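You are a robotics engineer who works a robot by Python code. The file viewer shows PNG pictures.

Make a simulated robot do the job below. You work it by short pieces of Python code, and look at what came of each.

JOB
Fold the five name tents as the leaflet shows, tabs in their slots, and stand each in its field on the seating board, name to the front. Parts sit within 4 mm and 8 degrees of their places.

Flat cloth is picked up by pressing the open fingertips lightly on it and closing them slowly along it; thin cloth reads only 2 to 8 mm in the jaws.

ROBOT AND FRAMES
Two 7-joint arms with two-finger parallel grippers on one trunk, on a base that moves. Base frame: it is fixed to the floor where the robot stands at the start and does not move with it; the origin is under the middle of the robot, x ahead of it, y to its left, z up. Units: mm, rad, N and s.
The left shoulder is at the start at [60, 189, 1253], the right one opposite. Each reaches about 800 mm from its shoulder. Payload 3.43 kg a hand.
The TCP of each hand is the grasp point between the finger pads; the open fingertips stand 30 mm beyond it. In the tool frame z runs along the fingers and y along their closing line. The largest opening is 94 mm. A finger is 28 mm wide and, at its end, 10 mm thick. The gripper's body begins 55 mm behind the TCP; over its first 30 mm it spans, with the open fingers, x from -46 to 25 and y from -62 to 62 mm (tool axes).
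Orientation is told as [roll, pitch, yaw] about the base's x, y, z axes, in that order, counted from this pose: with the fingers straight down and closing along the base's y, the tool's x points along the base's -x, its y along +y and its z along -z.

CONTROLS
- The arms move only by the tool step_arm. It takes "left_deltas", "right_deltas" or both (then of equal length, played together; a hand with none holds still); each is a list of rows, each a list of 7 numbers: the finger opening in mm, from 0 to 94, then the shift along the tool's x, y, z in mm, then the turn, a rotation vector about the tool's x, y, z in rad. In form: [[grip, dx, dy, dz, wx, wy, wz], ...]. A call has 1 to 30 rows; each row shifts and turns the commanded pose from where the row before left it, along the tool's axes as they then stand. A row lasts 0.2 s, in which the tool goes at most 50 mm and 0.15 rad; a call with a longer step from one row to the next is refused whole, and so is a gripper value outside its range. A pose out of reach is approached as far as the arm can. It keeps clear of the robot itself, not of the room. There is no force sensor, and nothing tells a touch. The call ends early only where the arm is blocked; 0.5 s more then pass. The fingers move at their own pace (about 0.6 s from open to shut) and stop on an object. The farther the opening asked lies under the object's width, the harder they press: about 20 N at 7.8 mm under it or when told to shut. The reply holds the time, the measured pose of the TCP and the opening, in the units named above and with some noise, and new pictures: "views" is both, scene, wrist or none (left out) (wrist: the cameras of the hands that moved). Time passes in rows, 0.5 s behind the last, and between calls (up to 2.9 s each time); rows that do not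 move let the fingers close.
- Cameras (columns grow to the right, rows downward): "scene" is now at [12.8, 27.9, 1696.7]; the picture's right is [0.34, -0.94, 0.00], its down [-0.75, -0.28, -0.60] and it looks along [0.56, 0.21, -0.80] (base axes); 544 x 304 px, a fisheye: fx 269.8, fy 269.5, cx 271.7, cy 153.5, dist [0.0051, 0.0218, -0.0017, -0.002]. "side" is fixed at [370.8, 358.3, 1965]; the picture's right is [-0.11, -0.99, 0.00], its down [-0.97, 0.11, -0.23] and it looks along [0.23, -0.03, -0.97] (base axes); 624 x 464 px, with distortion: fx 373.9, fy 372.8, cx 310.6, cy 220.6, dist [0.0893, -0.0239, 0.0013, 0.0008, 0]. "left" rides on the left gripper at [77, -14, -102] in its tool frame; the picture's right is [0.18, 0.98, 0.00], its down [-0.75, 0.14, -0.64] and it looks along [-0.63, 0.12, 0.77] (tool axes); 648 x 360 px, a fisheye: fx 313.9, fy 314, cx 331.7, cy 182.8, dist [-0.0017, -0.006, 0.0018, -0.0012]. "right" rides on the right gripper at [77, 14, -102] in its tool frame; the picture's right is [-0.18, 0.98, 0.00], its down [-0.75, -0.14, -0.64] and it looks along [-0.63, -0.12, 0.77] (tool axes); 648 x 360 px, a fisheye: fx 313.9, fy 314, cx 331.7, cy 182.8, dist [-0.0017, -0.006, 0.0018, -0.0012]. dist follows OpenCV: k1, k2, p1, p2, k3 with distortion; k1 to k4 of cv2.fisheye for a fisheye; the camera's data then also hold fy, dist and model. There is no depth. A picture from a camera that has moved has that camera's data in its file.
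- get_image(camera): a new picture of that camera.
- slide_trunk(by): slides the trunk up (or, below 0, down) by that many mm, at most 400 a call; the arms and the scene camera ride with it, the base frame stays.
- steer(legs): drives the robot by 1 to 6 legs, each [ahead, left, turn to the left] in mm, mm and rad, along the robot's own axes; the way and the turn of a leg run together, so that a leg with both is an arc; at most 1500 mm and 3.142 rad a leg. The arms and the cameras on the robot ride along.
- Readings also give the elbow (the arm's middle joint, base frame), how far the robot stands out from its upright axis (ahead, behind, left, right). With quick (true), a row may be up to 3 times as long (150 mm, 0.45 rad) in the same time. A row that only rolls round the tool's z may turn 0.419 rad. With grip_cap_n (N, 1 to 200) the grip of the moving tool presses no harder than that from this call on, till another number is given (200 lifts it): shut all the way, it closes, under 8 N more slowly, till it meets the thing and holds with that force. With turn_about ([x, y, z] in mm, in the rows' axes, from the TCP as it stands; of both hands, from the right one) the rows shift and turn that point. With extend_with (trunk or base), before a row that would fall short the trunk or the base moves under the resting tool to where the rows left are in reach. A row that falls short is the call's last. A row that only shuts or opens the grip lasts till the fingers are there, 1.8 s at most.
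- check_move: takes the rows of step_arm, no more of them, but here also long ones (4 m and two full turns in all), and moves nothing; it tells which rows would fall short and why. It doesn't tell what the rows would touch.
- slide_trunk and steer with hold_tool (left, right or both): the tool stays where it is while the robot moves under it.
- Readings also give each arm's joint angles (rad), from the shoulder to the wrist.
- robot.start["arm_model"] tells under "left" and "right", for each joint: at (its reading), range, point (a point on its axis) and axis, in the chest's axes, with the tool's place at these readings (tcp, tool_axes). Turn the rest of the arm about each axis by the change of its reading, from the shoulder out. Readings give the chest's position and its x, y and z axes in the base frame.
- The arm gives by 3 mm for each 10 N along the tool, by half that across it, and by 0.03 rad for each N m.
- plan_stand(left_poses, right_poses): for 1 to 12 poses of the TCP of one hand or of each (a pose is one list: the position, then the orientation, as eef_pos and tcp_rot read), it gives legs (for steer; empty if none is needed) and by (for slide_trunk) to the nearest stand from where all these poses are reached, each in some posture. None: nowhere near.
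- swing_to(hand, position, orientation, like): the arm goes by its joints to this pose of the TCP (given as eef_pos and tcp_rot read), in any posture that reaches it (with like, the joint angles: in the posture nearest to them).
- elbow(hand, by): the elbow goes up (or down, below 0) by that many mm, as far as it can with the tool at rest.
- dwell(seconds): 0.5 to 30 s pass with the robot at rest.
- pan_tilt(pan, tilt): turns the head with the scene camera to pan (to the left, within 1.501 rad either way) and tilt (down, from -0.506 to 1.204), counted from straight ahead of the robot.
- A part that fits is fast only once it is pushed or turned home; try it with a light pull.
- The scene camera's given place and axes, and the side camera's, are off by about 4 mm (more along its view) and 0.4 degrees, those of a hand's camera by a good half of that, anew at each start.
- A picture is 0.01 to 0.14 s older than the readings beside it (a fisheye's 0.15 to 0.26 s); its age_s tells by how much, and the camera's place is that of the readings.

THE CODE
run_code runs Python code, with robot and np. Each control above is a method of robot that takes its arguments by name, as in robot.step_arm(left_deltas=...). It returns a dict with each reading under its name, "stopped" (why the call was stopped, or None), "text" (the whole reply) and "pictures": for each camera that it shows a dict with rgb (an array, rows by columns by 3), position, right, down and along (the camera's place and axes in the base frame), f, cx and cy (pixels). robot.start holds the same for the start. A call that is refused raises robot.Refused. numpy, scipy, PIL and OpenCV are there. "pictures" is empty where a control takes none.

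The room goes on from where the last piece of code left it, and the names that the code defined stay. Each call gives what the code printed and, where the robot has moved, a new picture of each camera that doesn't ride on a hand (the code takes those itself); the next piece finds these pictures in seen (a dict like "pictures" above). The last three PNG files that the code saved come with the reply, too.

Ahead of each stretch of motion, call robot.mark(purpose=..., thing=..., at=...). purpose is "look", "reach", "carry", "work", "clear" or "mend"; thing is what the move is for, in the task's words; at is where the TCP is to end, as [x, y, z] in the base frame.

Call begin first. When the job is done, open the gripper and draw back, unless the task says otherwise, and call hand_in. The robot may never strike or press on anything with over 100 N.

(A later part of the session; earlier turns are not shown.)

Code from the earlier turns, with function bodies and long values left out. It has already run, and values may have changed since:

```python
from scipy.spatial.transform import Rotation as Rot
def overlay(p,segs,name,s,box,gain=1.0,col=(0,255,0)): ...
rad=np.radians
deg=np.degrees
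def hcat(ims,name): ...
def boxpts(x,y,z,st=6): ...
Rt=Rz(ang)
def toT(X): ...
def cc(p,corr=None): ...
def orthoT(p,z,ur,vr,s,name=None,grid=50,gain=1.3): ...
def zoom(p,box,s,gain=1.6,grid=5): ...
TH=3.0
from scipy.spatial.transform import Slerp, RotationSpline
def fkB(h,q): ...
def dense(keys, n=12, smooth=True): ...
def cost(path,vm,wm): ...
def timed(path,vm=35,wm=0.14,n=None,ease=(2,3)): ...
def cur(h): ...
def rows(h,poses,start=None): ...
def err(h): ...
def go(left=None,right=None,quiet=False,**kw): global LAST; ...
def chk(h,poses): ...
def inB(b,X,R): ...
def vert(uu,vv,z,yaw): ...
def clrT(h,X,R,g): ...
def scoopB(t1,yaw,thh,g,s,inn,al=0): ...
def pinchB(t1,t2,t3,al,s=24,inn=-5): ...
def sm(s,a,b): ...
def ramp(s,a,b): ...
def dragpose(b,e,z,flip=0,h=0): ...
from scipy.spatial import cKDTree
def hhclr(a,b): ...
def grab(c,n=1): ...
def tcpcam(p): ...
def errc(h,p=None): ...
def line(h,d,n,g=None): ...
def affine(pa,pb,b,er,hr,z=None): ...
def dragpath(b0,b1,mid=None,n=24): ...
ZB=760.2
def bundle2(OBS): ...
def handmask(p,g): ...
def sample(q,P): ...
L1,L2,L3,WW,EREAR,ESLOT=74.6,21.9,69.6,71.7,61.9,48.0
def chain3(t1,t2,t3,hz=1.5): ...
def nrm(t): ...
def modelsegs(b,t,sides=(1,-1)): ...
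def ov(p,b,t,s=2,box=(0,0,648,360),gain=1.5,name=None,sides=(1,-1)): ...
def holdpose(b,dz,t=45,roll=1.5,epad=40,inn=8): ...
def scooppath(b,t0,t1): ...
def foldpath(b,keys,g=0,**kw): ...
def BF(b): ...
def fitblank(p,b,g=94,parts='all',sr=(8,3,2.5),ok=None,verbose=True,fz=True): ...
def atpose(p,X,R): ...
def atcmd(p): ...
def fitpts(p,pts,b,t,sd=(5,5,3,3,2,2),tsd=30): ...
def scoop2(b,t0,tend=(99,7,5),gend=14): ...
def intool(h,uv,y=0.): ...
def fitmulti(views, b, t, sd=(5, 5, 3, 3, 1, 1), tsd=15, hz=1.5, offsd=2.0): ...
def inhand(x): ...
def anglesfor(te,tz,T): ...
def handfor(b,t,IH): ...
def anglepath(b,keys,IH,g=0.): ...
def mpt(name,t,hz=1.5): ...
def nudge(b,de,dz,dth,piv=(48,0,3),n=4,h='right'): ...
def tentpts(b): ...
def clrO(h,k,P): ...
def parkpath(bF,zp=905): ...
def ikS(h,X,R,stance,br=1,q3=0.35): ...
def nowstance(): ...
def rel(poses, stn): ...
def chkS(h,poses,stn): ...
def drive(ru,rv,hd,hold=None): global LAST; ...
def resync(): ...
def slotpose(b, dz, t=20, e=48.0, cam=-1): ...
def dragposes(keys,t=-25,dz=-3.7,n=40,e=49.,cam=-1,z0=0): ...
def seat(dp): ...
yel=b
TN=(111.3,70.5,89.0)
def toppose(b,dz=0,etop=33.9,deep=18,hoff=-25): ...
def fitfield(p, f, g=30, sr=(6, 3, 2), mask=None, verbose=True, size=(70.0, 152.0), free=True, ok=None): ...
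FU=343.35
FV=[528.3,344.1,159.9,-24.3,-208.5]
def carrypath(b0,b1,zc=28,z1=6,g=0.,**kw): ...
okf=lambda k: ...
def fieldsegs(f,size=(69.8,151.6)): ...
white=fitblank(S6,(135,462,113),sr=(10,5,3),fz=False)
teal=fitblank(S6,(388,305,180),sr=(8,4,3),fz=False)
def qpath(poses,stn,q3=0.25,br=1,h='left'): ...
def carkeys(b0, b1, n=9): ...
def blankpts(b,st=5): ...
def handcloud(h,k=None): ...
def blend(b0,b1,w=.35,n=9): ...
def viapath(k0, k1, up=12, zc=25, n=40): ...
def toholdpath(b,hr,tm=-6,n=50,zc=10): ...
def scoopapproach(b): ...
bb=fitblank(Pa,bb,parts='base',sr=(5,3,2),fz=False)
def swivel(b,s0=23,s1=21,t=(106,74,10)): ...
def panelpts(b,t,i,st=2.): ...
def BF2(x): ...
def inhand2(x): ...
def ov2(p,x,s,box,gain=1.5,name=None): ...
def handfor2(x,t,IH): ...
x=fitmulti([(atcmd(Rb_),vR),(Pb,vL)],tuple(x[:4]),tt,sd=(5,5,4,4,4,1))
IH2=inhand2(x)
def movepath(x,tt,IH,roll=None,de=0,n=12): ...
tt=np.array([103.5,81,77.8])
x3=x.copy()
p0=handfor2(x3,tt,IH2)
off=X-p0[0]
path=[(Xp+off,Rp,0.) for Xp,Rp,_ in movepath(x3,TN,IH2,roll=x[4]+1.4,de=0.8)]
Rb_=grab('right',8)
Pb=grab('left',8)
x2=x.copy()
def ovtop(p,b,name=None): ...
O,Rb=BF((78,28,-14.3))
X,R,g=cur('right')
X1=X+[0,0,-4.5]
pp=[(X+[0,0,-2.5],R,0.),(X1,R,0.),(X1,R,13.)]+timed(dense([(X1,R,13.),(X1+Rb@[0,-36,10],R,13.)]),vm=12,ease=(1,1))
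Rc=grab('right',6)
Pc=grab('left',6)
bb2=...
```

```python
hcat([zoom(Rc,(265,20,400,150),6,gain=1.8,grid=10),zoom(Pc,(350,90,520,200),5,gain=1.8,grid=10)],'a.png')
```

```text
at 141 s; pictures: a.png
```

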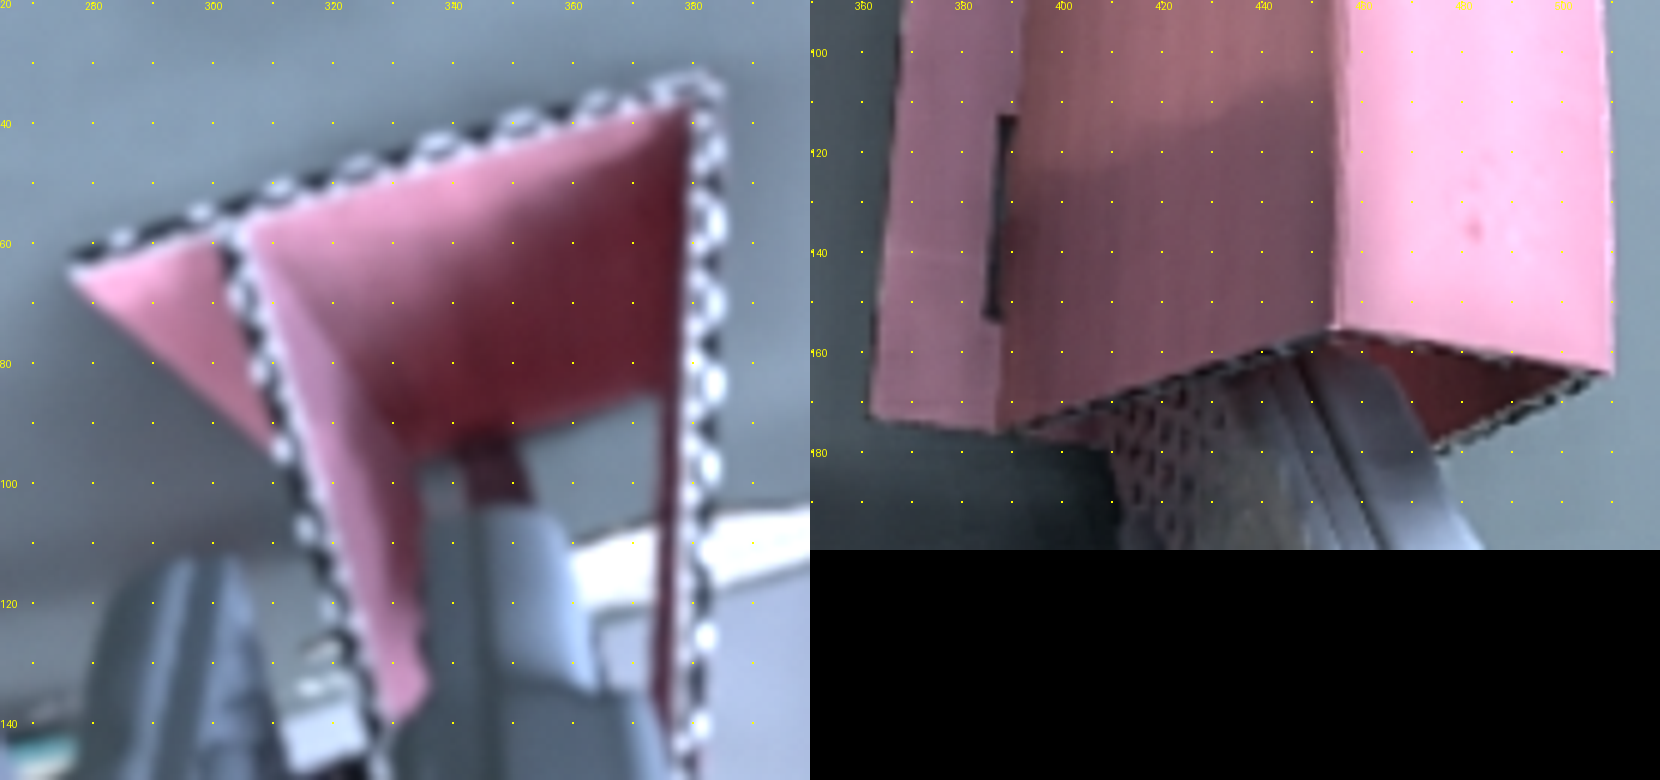

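```python
TS=(108.5,75,84.5)
def tentcloud(b,t=TS,st=3):
    O,Rb=BF(b); return np.vstack([panelpts(b,t,i,st) for i in range(3)]+[boxpts((0,EREAR),(-WW,WW),(0,TH),st)@Rb.T+O])
print(chain3(*TS))
def leftout(b,k1):
    O,Rb=BF(b); X,R,g=cur('left'); X1,R1,g1=k1; sl=Slerp([0,1],Rot.from_matrix([R,R1])); B=lambda v:Rb@np.array(v,float)
    Xa=X+[0,0,11]
    P=[X,Xa,Xa+B([0,30,24]),Xa+B([-12,44,66]),X1+B([12,95,6]),X1]; fr=[0,0,0,.2,.65,1]; gs=[g,g,g,g,70,g1]
    return dense([(p,sl(f).as_matrix(),q) for p,f,q in zip(P,fr,gs)])
bT=(79.6,31.0,-13.7)
k1=toppose(bT,32,etop=32)+(56.,)
lp=leftout(bT,k1); TC=tentcloud(bT)
print([round(clrO('left',k,TC)) for k in lp[8::2]])
lpt=timed(lp,vm=22,wm=.12,ease=(2,2)); bF=(77,30,-15)
rpt=timed(parkpath(bF),wm=.145); print(len(lpt),len(rpt))
lpt=timed(lp,vm=22,wm=.12,ease=(2,2),n=len(rpt)-4)
print([round(clrO('right',k,TC)) for k in rpt])
print([round(clrO('left',lpt[min(i,len(lpt)-1)],handcloud('right',k))) for i,k in enumerate(rpt)])
print(qpath(lpt,nowstance())[::2,4:].round().T)
print(robot.check_move(left_deltas=rows('left',lpt))['text'],robot.check_move(right_deltas=rows('right',rpt))['text'])
# stances for placing pink, dragging white and the teal's first stroke
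Hw=(78,30,-15)
for stn in [(-258,255,-22.3,1094),(-258,290,-22.3,1094),(-304,224,-22.3,1094)]:
    print(stn,'place',qpath([toppose((FU+2,FV[0],0),z) for z in (0,28)],stn)[:,5].round())
    ks=blend(white[:3],Hw,.8); dp,bs=dragposes(ks,20,-3.2,9,46.5,-1); Q=qpath(dp,stn); print(' white',Q[:,4:].round().T.tolist(),Q[:,3].max().round())
    for cam in (-1,1):
        dp,bs=dragposes([(386,305,180),(330,305,180),(260,320,140),(200,350,95)],-25,-3.7,7,49,cam); Q=qpath(dp,stn); print(' teal',cam,Q[:,4:].round().T.tolist())
```

```text
[[ 0.    0.    1.5 ]
 [23.67  0.   72.24]
 [45.53  0.   70.91]
 [47.96  0.    1.35]]
[1, 2, 3, 4, 4, 7, 8, 8, 8, 10, 11, 14, 17, 21, 24, 25, 24, 24, 23, 23, 22, 23, 25, 25, 26, 23, 20]
14 21
[16, 23, 31, 36, 40, 43, 48, 54, 61, 68, 75, 79, 84, 89, 93, 99, 105, 113, 121, 129, 133]
[141, 149, 167, 181, 188, 193, 195, 189, 179, 167, 149, 131, 116, 108, 94, 90, 94, 98, 102, 105, 108]
[[ 78.  76.  70.  62.  49.  28.  13.   3.  -0.]
 [ 46.  47.  45.  39.  30.  28.  31.  37.  42.]
 [ 24.  26.  30.  40.  60.  88. 110. 124. 129.]]
every row is in reach every row is in reach
(-258, 255, -22.3, 1094) place [49. 52.]
along,across [-452.72 -402.53] R 201.88917669116503
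 white [[-86.0, -93.0, -94.0, -92.0, -89.0, -83.0, -78.0, -72.0, -62.0], [19.0, 19.0, 20.0, 20.0, 20.0, 20.0, 20.0, 18.0, 17.0], [-166.0, -163.0, -165.0, -171.0, 179.0, 165.0, 150.0, 131.0, 107.0]] 126.0
 teal -1 [[-139.0, -155.0, -172.0, 159.0, 133.0, 104.0, 72.0], [9.0, 17.0, 24.0, 28.0, 27.0, 25.0, 26.0], [-28.0, -8.0, -0.0, -3.0, -5.0, -0.0, 11.0]]
 teal 1 [[-139.0, -155.0, -172.0, 159.0, 133.0, 104.0, 72.0], [9.0, 17.0, 24.0, 28.0, 27.0, 25.0, 26.0], [152.0, 172.0, 180.0, 177.0, 175.0, 180.0, -169.0]]
(-258, 290, -22.3, 1094) place [48. 51.]
along,across [-452.72 -402.53] R 201.88917669116503
 white [[-80.0, -82.0, -81.0, -77.0, -72.0, -67.0, -63.0, -57.0, -47.0], [19.0, 19.0, 19.0, 20.0, 21.0, 22.0, 22.0, 22.0, 21.0], [-165.0, -166.0, -172.0, 178.0, 167.0, 153.0, 137.0, 117.0, 93.0]] 126.0
 teal -1 [[-119.0, -144.0, -164.0, 165.0, 140.0, 112.0, 80.0], [9.0, 16.0, 22.0, 27.0, 27.0, 25.0, 25.0], [-43.0, -15.0, -2.0, -1.0, -5.0, -2.0, 8.0]]
 teal 1 [[-119.0, -144.0, -164.0, 165.0, 140.0, 112.0, 80.0], [9.0, 16.0, 22.0, 27.0, 27.0, 25.0, 25.0], [137.0, 165.0, 178.0, 179.0, 175.0, 178.0, -172.0]]
(-304, 224, -22.3, 1094) place [66. 68.]
along,across [-452.72 -402.53] R 201.88917669116503
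 white [[-65.0, -74.0, -81.0, -85.0, -86.0, -85.0, -82.0, -77.0, -66.0], [22.0, 21.0, 20.0, 20.0, 20.0, 19.0, 18.0, 16.0, 14.0], [166.0, 171.0, 173.0, 171.0, 166.0, 157.0, 145.0, 128.0, 104.0]] 117.0
 teal -1 [[-91.0, -154.0, -179.0, 143.0, 110.0, 79.0, 53.0], [4.0, 10.0, 16.0, 20.0, 22.0, 25.0, 31.0], [-81.0, -16.0, -0.0, 8.0, 14.0, 23.0, 29.0]]
 teal 1 [[-91.0, -154.0, -179.0, 143.0, 110.0, 79.0, 53.0], [4.0, 10.0, 16.0, 20.0, 22.0, 25.0, 31.0], [99.0, 164.0, 180.0, -172.0, -166.0, -157.0, -151.0]]
at 141 s; pictures: scene, side
```

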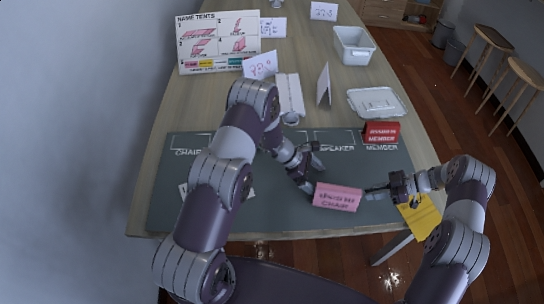

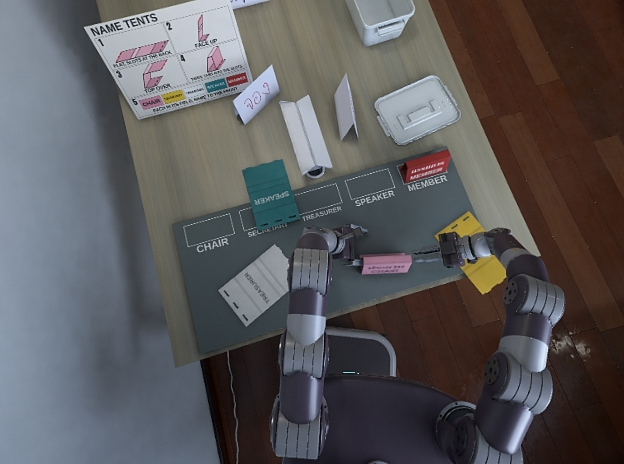

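```python
robot.mark(purpose='reach',thing='top of the CHAIR name tent',at=[float(v) for v in toppose(bT,0,etop=32)[0]])
go(left=lpt,right=rpt)
Q1=grab('left',6)
hcat([ov(atcmd(Q1),bT,TS,4,(240,0,460,220)),zoom(Q1,(240,0,460,220),4,grid=10)],'a.png')
```

```text
left at [104.28  -1.24 876.9 ] err [-0.48 -0.37 -0.3 ] [0.18 0.25 0.04] w 57.9 q [-31.  58. -13.  95.   0.  40. 129.] t 146.2
right at [-93.08 -25.48 905.3 ] err [ 0.4  -0.74  0.3 ] [ 0.1   0.23 -0.05] w 82.8 q [  44.   32.   52.  109. -110.  -76. -149.] t 146.2
at 146 s; pictures: scene, side, a.png
```

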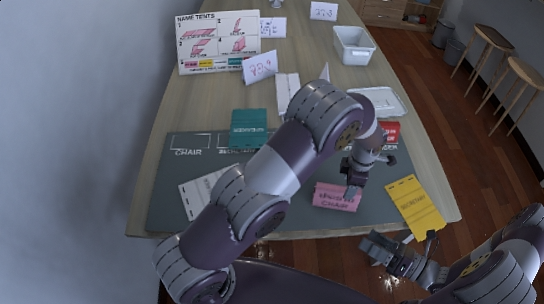

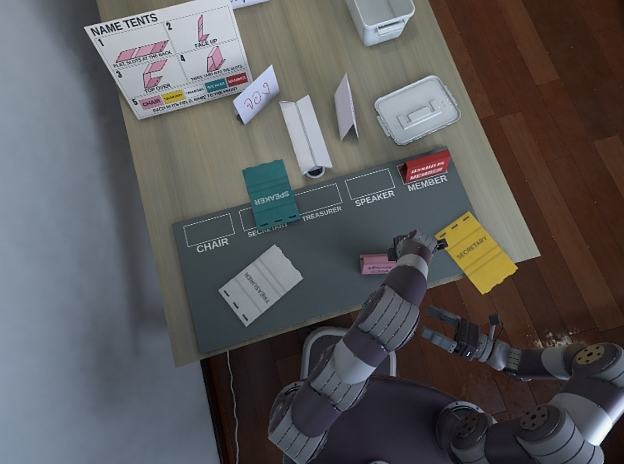

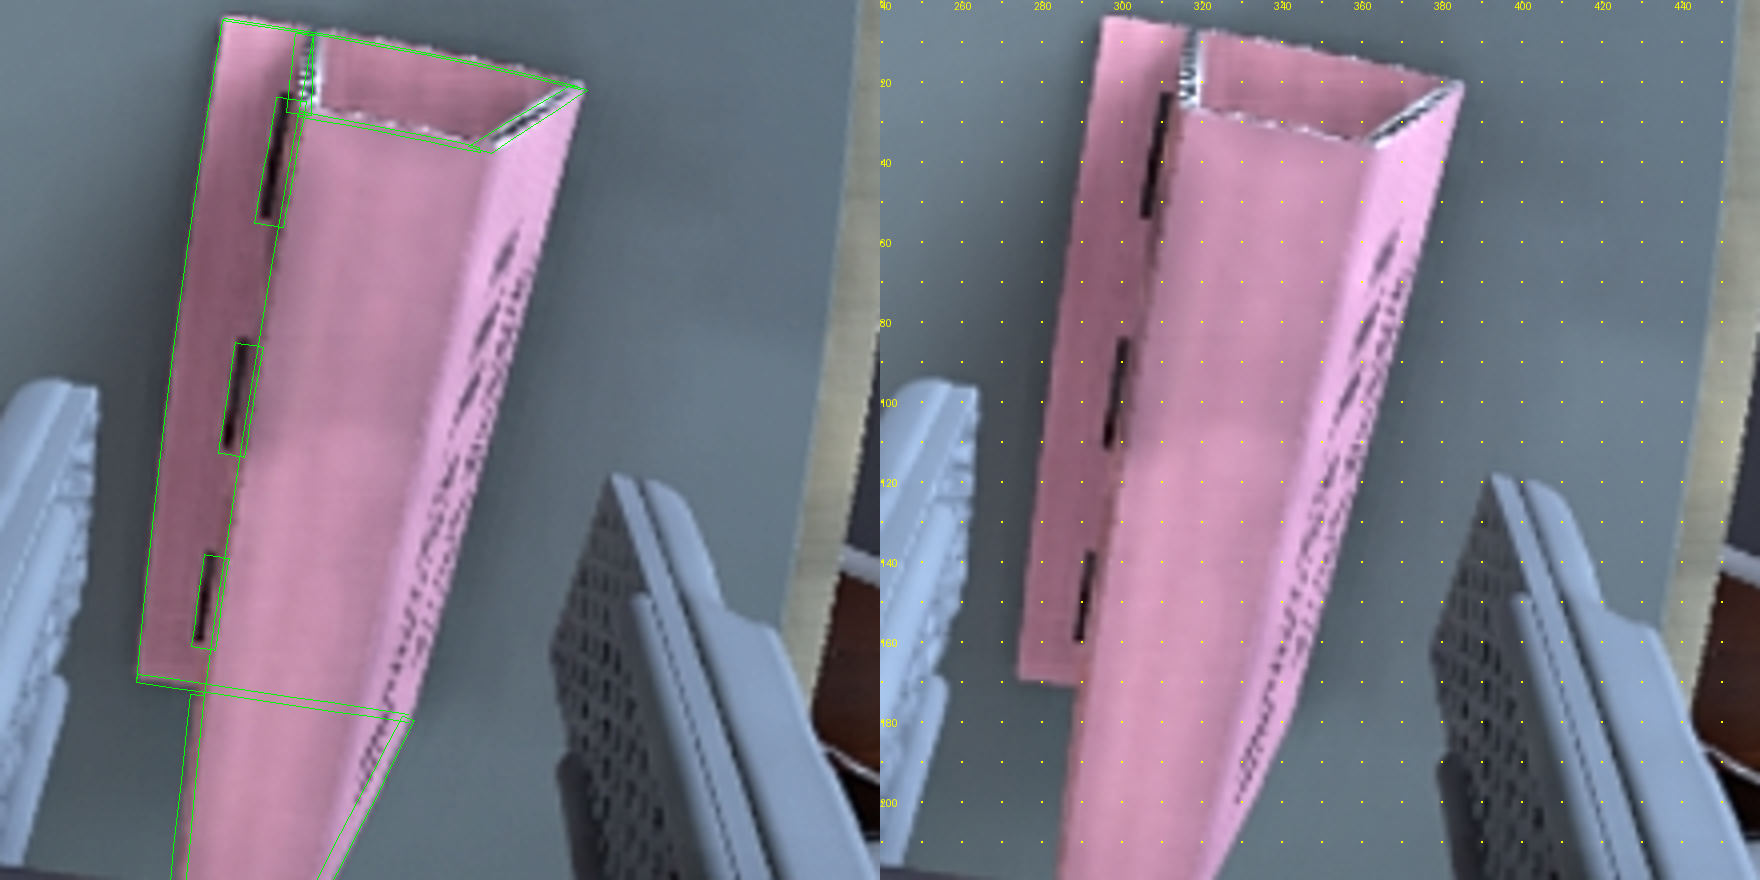

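```python
bT=(79.5,30.3,-13.7); ET=32
dn=[toppose(bT,z,etop=ET)+(g,) for z,g in ((24,54),(13,50),(4,46),(0,44))]
go(left=dn+[dn[-1][:2]+(0.,)],grip_cap_n=5)
Q2=grab('left',6)
hcat([ov(atcmd(Q2),bT,TS,4,(240,0,460,220)),zoom(Q2,(240,0,460,220),4,grid=10)],'a.png')
```

```text
left at [104.31  -1.65 846.4 ] err [-0.36 -0.09  1.2 ] [ 0.18 -0.22  0.04] w 30.2 q [-31.  61. -11.  94.  -0.  36. 130.] t 149.2
at 149 s; pictures: scene, side, a.png
```

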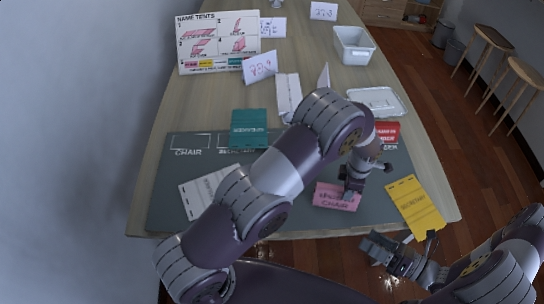

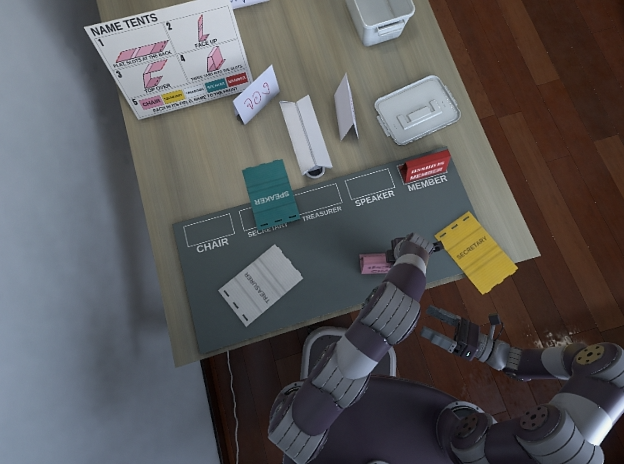

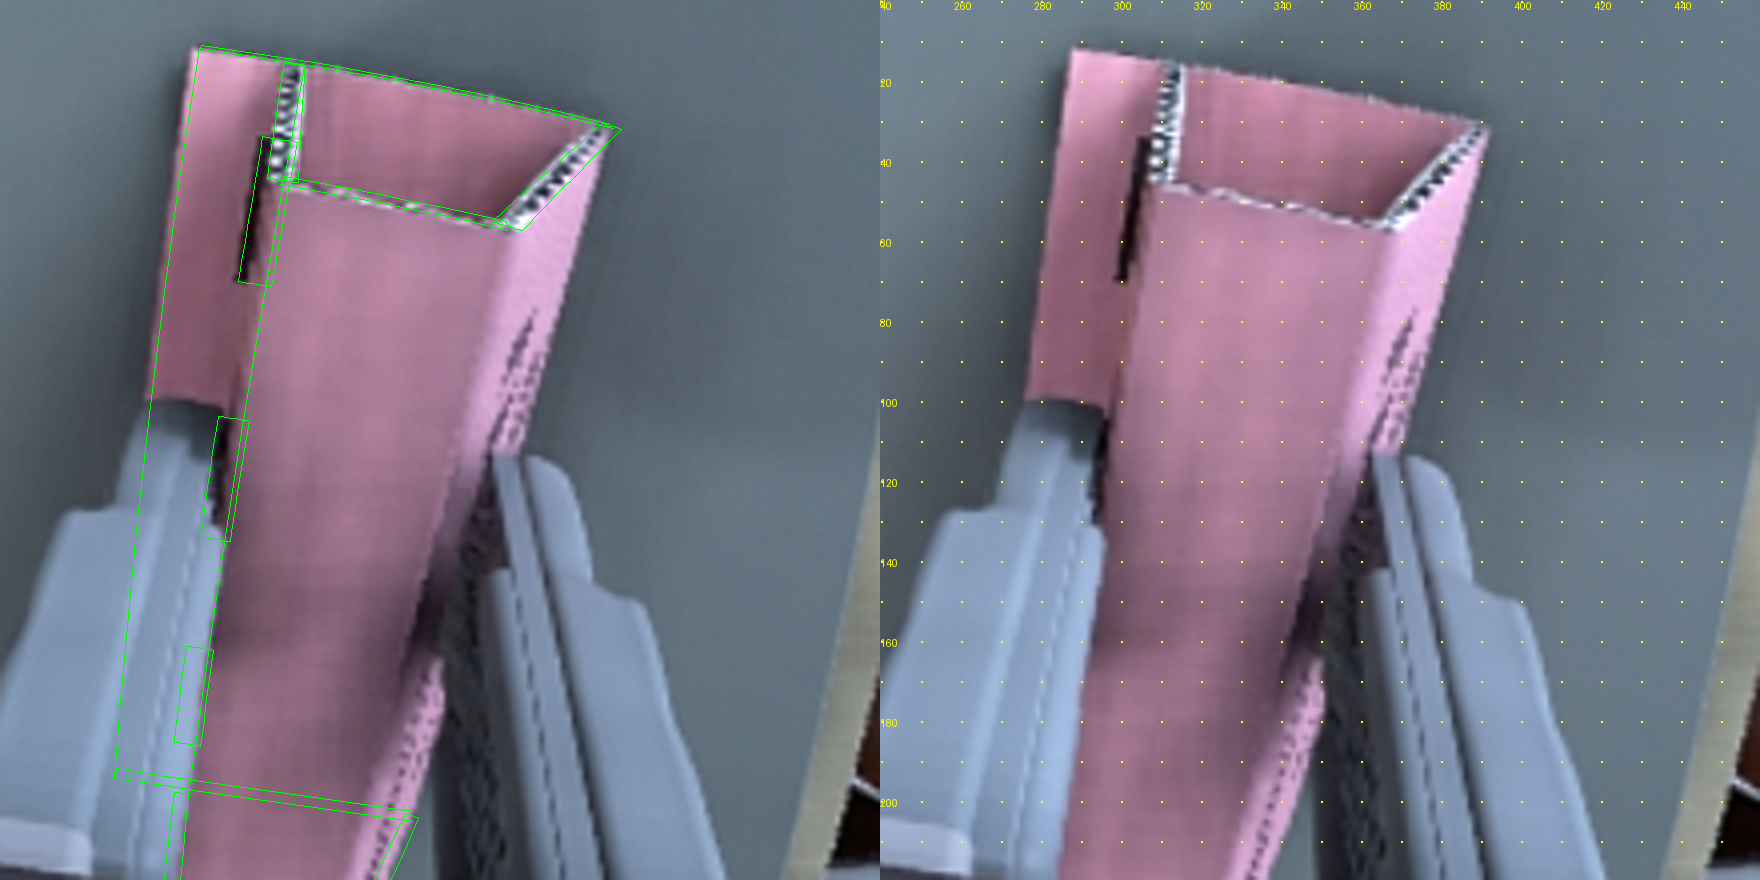

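```python
stP=(-258,262,-22.3,1094); s0=nowstance(); tg=(FU-1,FV[0],0)
pre=(tg[0]-(stP[0]-s0[0]),tg[1]-(stP[1]-s0[1]),0)
cp=timed(carrypath(bT,pre,zc=28,z1=16,etop=ET),vm=30,wm=.1,ease=(3,3)); print(len(cp))
r=robot.check_move(left_deltas=rows('left',cp)); print(r['text'])
if 'every row' in r['text']:
    robot.mark(purpose='carry',thing='CHAIR name tent',at=[float(v) for v in toppose(tg,0,etop=ET)[0]])
    go(left=cp); drive(*stP[:3])
    Q3=grab('left',6)
    im=overlay(cc(atcmd(Q3)),fieldsegs((374.3,FV[0],0))+modelsegs(tg+(16,),TS,(-1,)),'a.png',5,(240,0,440,170),1.3)
```

```text
21
every row is in reach
left at [329.12 462.31 861.3 ] err [ 0.29 -2.27  0.1 ] [-0.11 -0.06  0.03] w 30.2 q [32. 64. -9. 78.  0. 47. 80.] t 154.5
stopped None stance [-260.7  260.4  -22.3 1095.2] t 156.1
left [370.99 501.21 861.38] [32. 64. -9. 78.  0. 47. 80.]
right [-49.56  13.08 905.47] [  44.   32.   52.  109. -110.  -76. -149.]
at 156 s; pictures: scene, side, a.png
```

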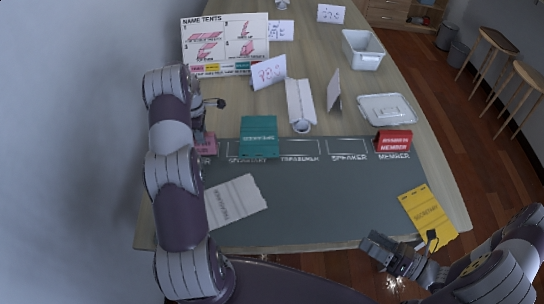

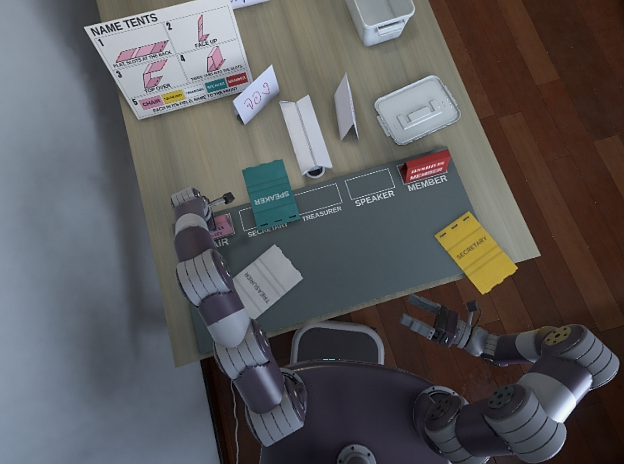

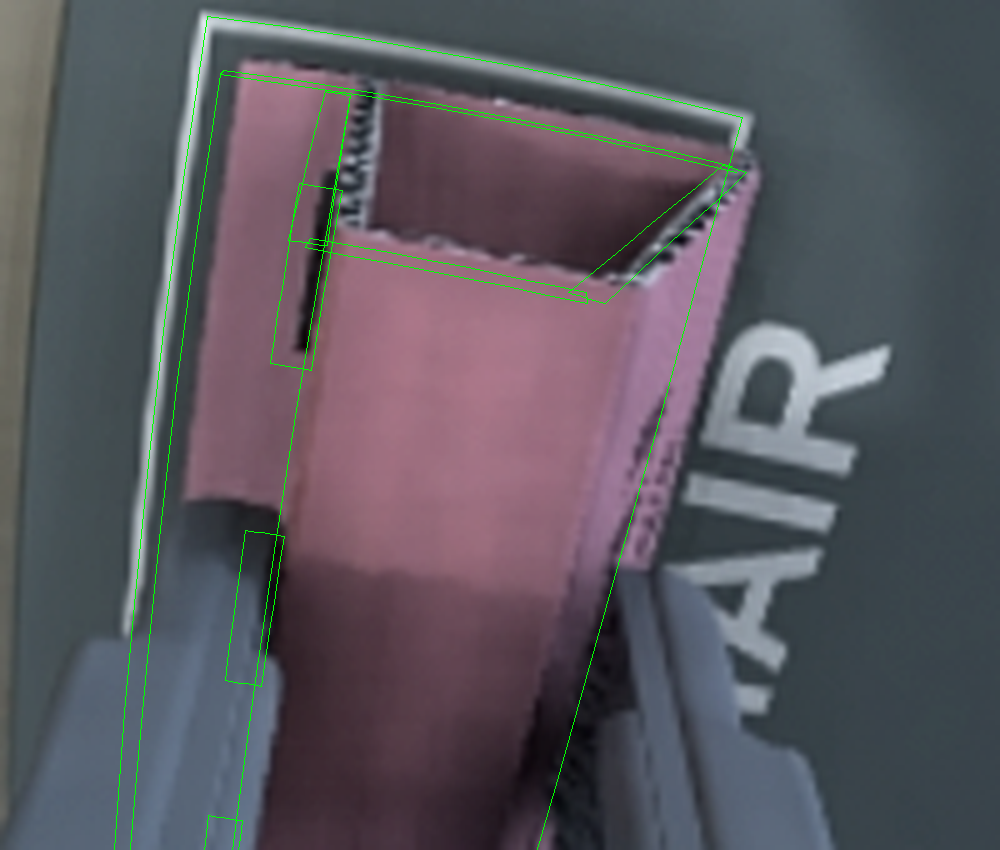

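```python
tg2=(FU-0.7,FV[0]+0.2,0); X,R,g=cur('left'); k=toppose(tg2,0,etop=ET)
pp=[(k[0]+(X-k[0])*[f,f,0]+[0,0,z],k[1],0.) for f,z in ((.5,12),(.1,6),(0,2),(0,-0.6))]
go(left=pp)
P2=grab('left',6)
fL=fitfield(atcmd(P2),(374.3,FV[0],0),g=30,size=(69.8,151.6),free=False,ok=okf)
im=overlay(cc(atcmd(P2)),fieldsegs(fL)+fieldsegs(fL+(TH,),(61.9,143.4)),'a.png',6,(250,0,430,150),1.3)
```

```text
left at [375.56 502.82 845.8 ] err [ 0.91 -0.68  1.2 ] [-0.11 -0.06  0.15] w 30.2 q [32. 66. -9. 76.  0. 46. 80.] t 157.3
left [375.39 529.31  -0.23] size [ 69.8 151.6] {(0, -1): (1, 0.0)}
at 157 s; pictures: scene, side, a.png
```

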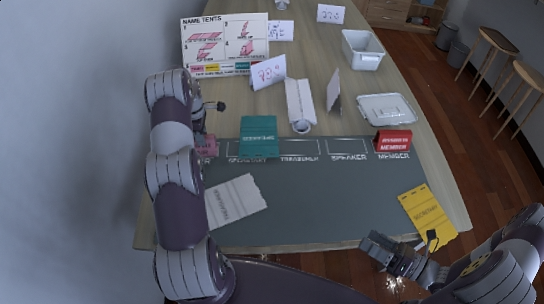

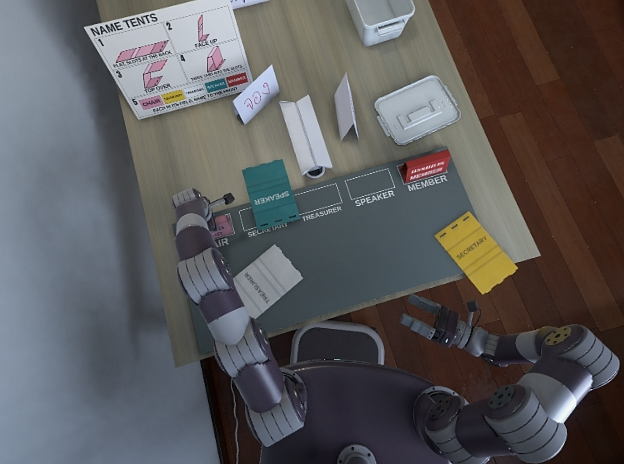

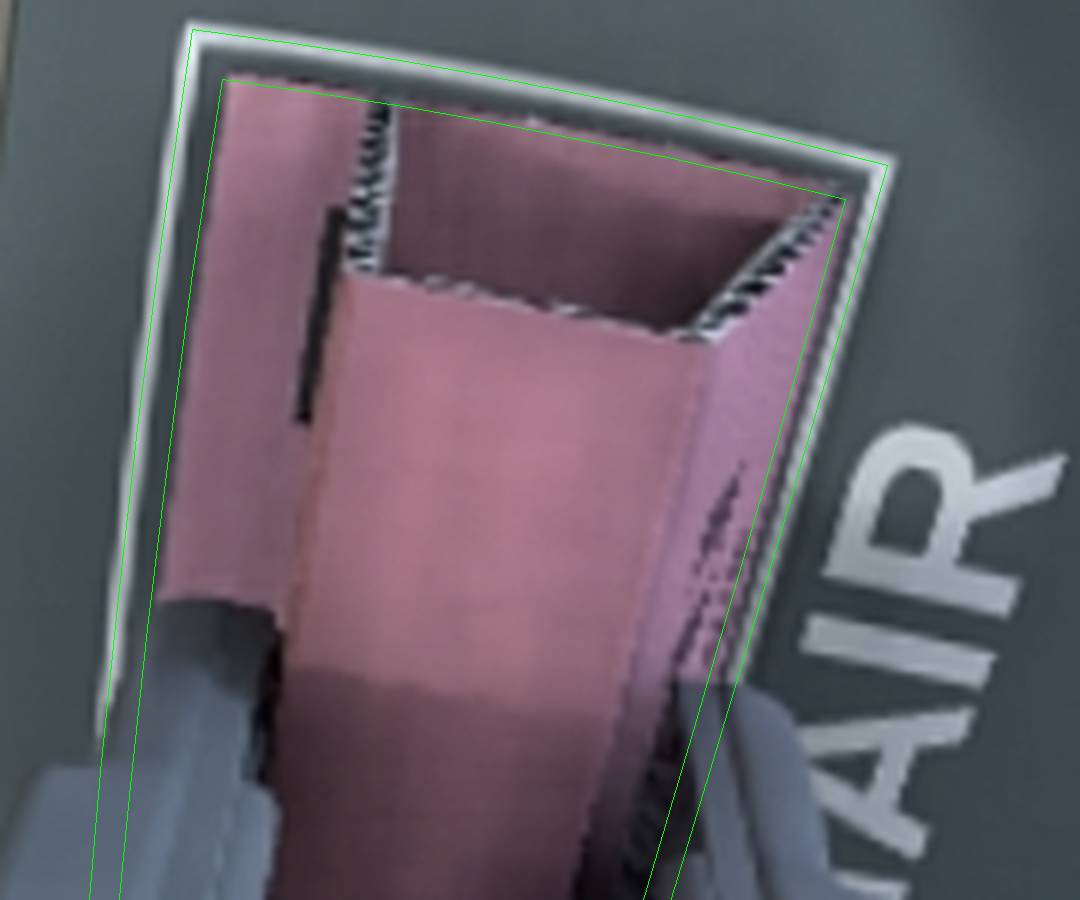

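```python
pinkT=tg2
Hw=(78,30,-15); stF=(-304,224,-22.3,1094)
def slotkeys(ks): return [(s[0]-48*np.cos(rad(s[2])),s[1]-48*np.sin(rad(s[2])),s[2]) for s in ks]
def slip(bs):
    B=np.array(bs)[:,:3]; S=B[:,:2]+48*np.c_[np.cos(rad(B[:,2])),np.sin(rad(B[:,2]))]; d=np.diff(S,axis=0); th=rad((B[1:,2]+B[:-1,2])/2)
    al=d[:,0]*np.cos(th)+d[:,1]*np.sin(th); ac=-d[:,0]*np.sin(th)+d[:,1]*np.cos(th); print(' R',(al/rad(np.diff(B[:,2]))).round(),'\n across/along',(ac/np.abs(al)).round(1))
ks=[white[:3]]+slotkeys([(165,400,98),(205,270,76),(205,150,46),(170,62,13)])+[Hw]
dp,bs=dragposes(ks,20,-3.2,14,46.5,-1); slip(bs)
for q3 in (-0.2,0.25,0.9): Q=qpath(dp,stF,q3); print(q3,Q[:,4:].round().T.tolist())
dp,bs=dragposes(ks,20,-3.2,30,46.5,-1)
for nm,P in (('yel',blankpts(yel)),('teal',blankpts(teal)),('red',tentpts((FU,FV[4],0))),('pink',tentpts(pinkT))):
    T=cKDTree(P); print(nm,round(min(T.query(blankpts(tuple(b)))[0].min() for b in bs)))
print(chkS('left',dp,stF))
```

```text
R [446. 411. 382. 372. 337. 282. 238. 202. 161. 143. 124.  98.  89.] 
 across/along [-0.1 -0.2 -0.2 -0.3 -0.4 -0.4 -0.4 -0.5 -0.7 -0.7 -0.8 -0.9 -1. ]
-0.2 [[-69.0, -64.0, -59.0, -54.0, -50.0, -46.0, -44.0, -43.0, -44.0, -45.0, -48.0, -52.0, -60.0, -73.0], [21.0, 22.0, 23.0, 24.0, 26.0, 28.0, 29.0, 30.0, 30.0, 29.0, 27.0, 23.0, 19.0, 13.0], [171.0, 167.0, 162.0, 158.0, 152.0, 147.0, 141.0, 136.0, 131.0, 125.0, 119.0, 114.0, 110.0, 111.0]]
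0.25 [[-65.0, -60.0, -55.0, -51.0, -47.0, -44.0, -42.0, -41.0, -42.0, -43.0, -45.0, -49.0, -55.0, -66.0], [22.0, 23.0, 24.0, 25.0, 27.0, 29.0, 30.0, 31.0, 31.0, 30.0, 28.0, 24.0, 19.0, 14.0], [166.0, 163.0, 159.0, 154.0, 149.0, 144.0, 139.0, 134.0, 128.0, 122.0, 116.0, 110.0, 105.0, 104.0]]
0.9 [[-48.0, -45.0, -42.0, -40.0, -37.0, -35.0, -34.0, -34.0, -34.0, -34.0, -36.0, -37.0, -40.0, -43.0], [27.0, 28.0, 29.0, 31.0, 33.0, 35.0, 37.0, 38.0, 38.0, 37.0, 35.0, 31.0, 25.0, 19.0], [148.0, 146.0, 144.0, 141.0, 138.0, 134.0, 130.0, 125.0, 119.0, 112.0, 105.0, 97.0, 89.0, 79.0]]
yel 114
teal 43
red 194
pink 112
(3, 'every row is in reach')
at 157 s; pictures: scene, side
```

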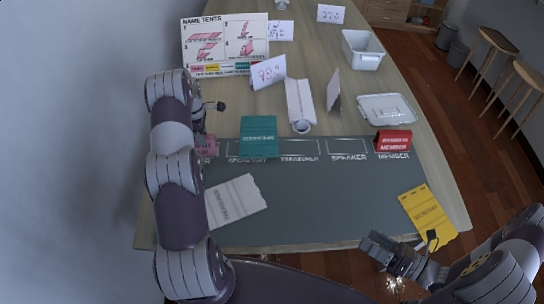

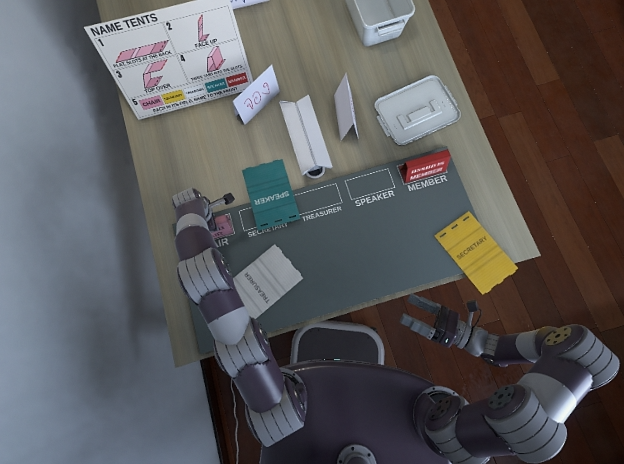

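```python
wkeys=slotkeys([(162,385,102),(208,245,89),(230,130,69),(212,60,42),(169,24,12)])
ks=[white[:3]]+wkeys+[Hw]
dp,bs=dragposes(ks,20,-3.2,14,46.5,-1); slip(bs)
print(qpath(dp,stF,-.1)[:,4:].round().T.tolist())
dp,bs=dragposes(ks,20,-3.2,30,46.5,-1)
for nm,P in (('yel',blankpts(yel)),('teal',blankpts(teal)),('red',tentpts((FU,FV[4],0))),('pink',tentpts(pinkT))):
    T=cKDTree(P); print(nm,round(min(T.query(blankpts(tuple(b)))[0].min() for b in bs)))
hov=slotpose(white[:3],30,17,46.5,-1)+(76.,); hr=rel([hov],stF)[0]; print(toT(hr[0]),qpath([hov],stF,-.1).round())
X,R,g=cur('left'); sl=Slerp([0,1],Rot.from_matrix([R,hr[1]]))
path=[(X,R,56.),(X+[0,0,26],R,58.),(X+Rt@[-40,3,40],sl(.12).as_matrix(),64.),(X+Rt@[-115,15,22],sl(.45).as_matrix(),72.),hr]
pp=[(X,R,46.),(X,R,56.)]+timed(dense(path),vm=28,wm=.12,ease=(1,3)); print(len(pp))
print([round(clrO('left',k,tentcloud(pinkT))) for k in pp[1:]])
r=robot.check_move(left_deltas=rows('left',pp)); print(r['text'])
```

```text
R [625. 630. 643. 713. 648. 488. 367. 250. 169. 123. 107.  98.  96.] 
 across/along [-0.  -0.1 -0.1 -0.2 -0.2 -0.2 -0.3 -0.5 -0.4 -0.3 -0.2 -0.3 -0.1]
[[-69.0, -62.0, -54.0, -46.0, -39.0, -33.0, -30.0, -28.0, -27.0, -29.0, -33.0, -39.0, -49.0, -73.0], [21.0, 22.0, 23.0, 26.0, 30.0, 34.0, 38.0, 42.0, 45.0, 45.0, 39.0, 31.0, 22.0, 13.0], [170.0, 167.0, 163.0, 157.0, 151.0, 146.0, 142.0, 137.0, 129.0, 121.0, 113.0, 106.0, 103.0, 111.0]]
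yel 33
teal 38
red 123
pink 116
[159.   542.62 827.18] [[ 36.  50.  -6. 128. -59.  20. 158.]]
14
[12, 13, 17, 20, 19, 32, 52, 72, 92, 111, 126, 135, 140]
every row is in reach
at 157 s; pictures: scene, side
```

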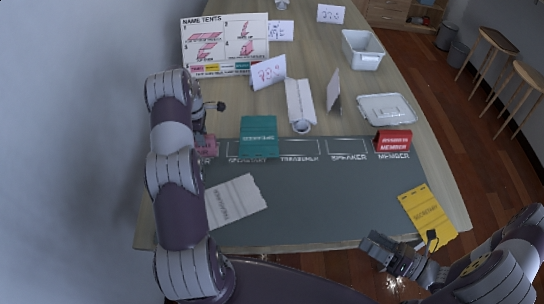

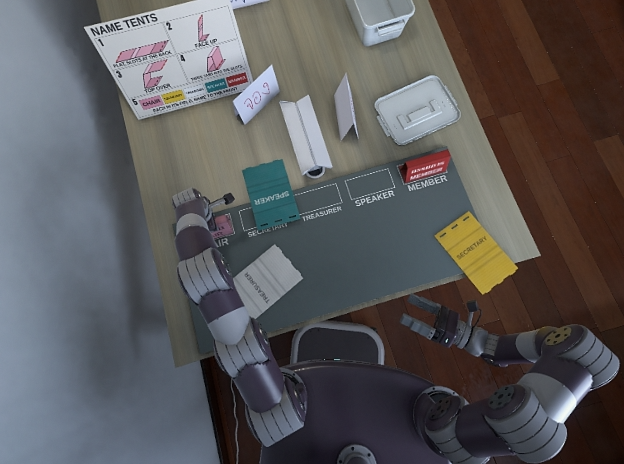

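```python
robot.mark(purpose='clear',thing='CHAIR name tent',at=[float(v) for v in path[2][0]])
go(left=pp[:7],quiet=True) if False else None
go(left=pp)
robot.mark(purpose='reach',thing='TREASURER name tent blank',at=[float(v) for v in slotpose(white[:3],0,20,46.5,-1)[0]])
drive(*stF[:3])
P4=grab('left',6); wh=fitblank(atcmd(P4),white,g=76)
ov(atcmd(P4),wh,(0,0,0),2.2,name='a.png',gain=1.1)
S7=grab('side',6); orthoT(S7,ZB,(280,460),(400,660),4,'b.png',grid=20)
```

```text
left at [158.98 542.58 826.1 ] err [-0.03 -0.04 -1.08] [-0.19 -0.09  0.25] w 75.2 q [ 35.  37.  17. 116. -53.  21. 152.] t 160.9
stopped None stance [-302.9  225.7  -22.3 1093.6] t 162.5
left [117.73 505.49 826.27] [ 35.  38.  17. 116. -53.  21. 152.]
right [-91.44 -22.67 904.92] [  43.   32.   52.  109. -110.  -76. -149.]
left [138.53 460.34 113.49  -1.5 ] {('edge', 0, -1): (6, -0.15), ('edge', 0, 1): (11, 0.01), ('edge', 1, 0): (17, 0.09), ('line', 0): (4, -0.07), ('send', 0, -1): (6, 0.04), ('send', 0, 1): (6, -0.06), ('slot', 1, 0): (9, -0.17)}
at 163 s; pictures: scene, side, a.png, b.png
```

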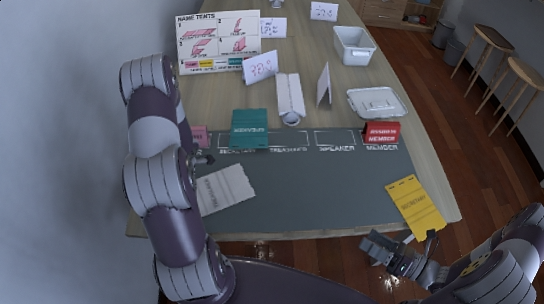

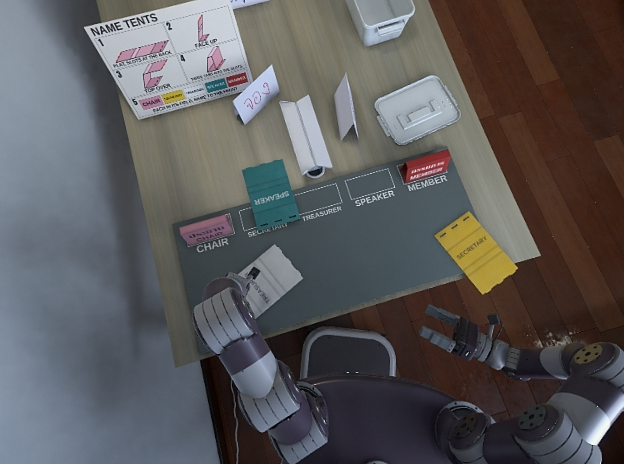

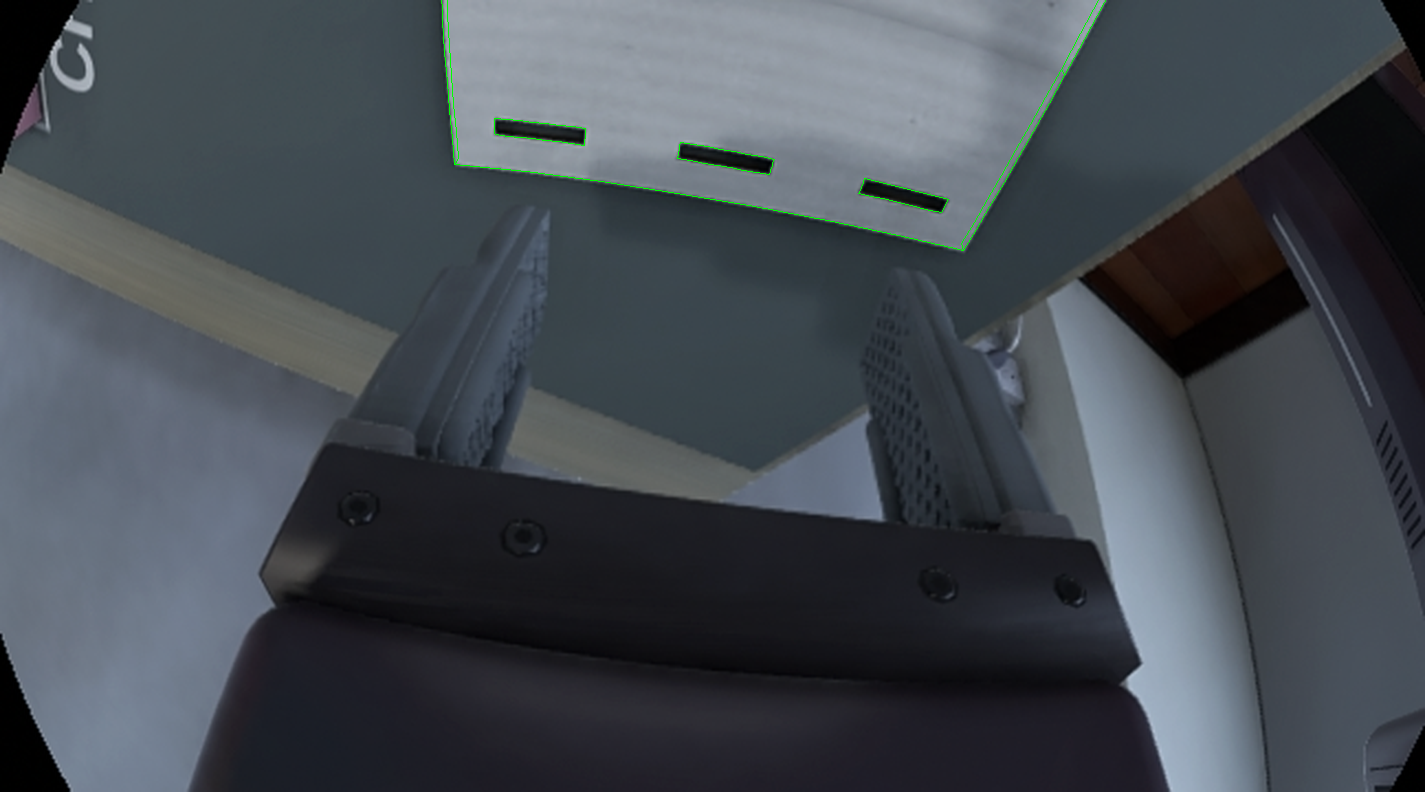

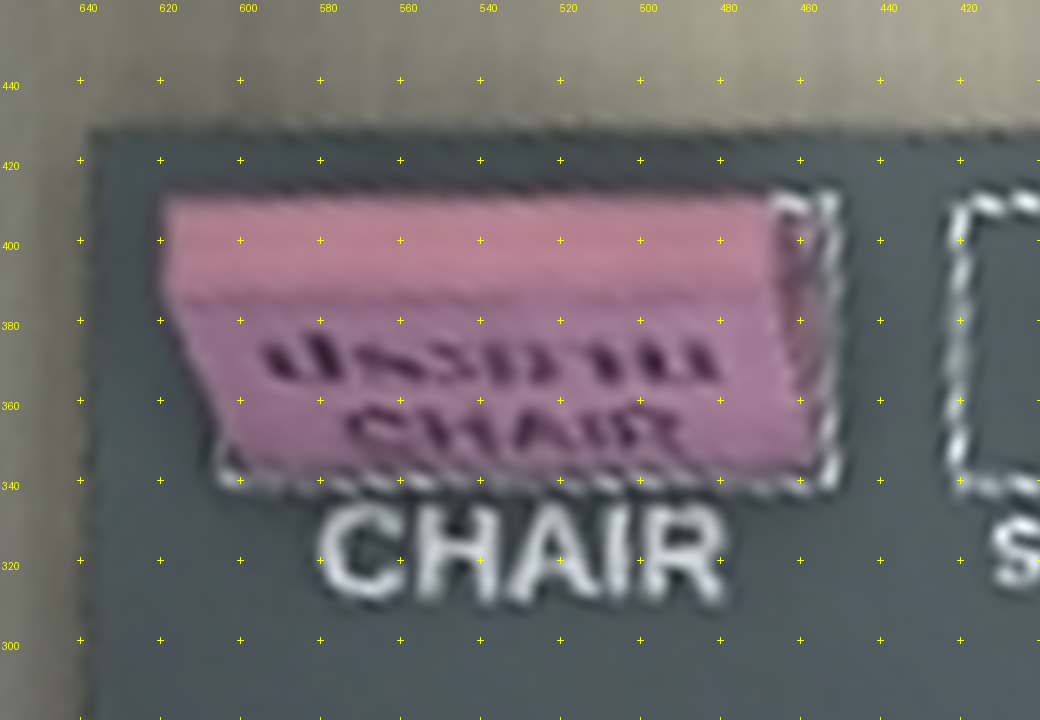

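```python
hv=slotpose(wh[:3]+(-0.7,),5,20,46.5,-1)+(76.,)
go(left=timed(dense([cur('left'),hv]),vm=12,ease=(1,2)))
P5=grab('left',6); wh=fitblank(atcmd(P5),wh,g=76); print(errc('left',P5))
ov(atcmd(P5),wh,(0,0,0),2.2,name='a.png',gain=1.1)
```

```text
left at [119.47 505.47 800.7 ] err [ 0.63 -0.17  0.22] [ 0.03 -0.22  0.13] w 75.2 q [ 33.  40.  22. 110. -61.  23. 162.] t 163.8
left [137.51 459.69 113.54  -1.55] {('edge', 0, -1): (8, -0.09), ('edge', 0, 1): (13, 0.01), ('edge', 1, 0): (9, 0.22), ('line', 0): (9, -0.3), ('send', 0, -1): (2, 0.25), ('send', 0, 1): (2, -0.01), ('slot', 1, 0): (3, -0.04)}
(array([-1.05,  1.47,  0.61]), array([ 0.13, -0.23,  0.1 ]), array([0., 0., 0.]))
at 164 s; pictures: scene, side, a.png
```

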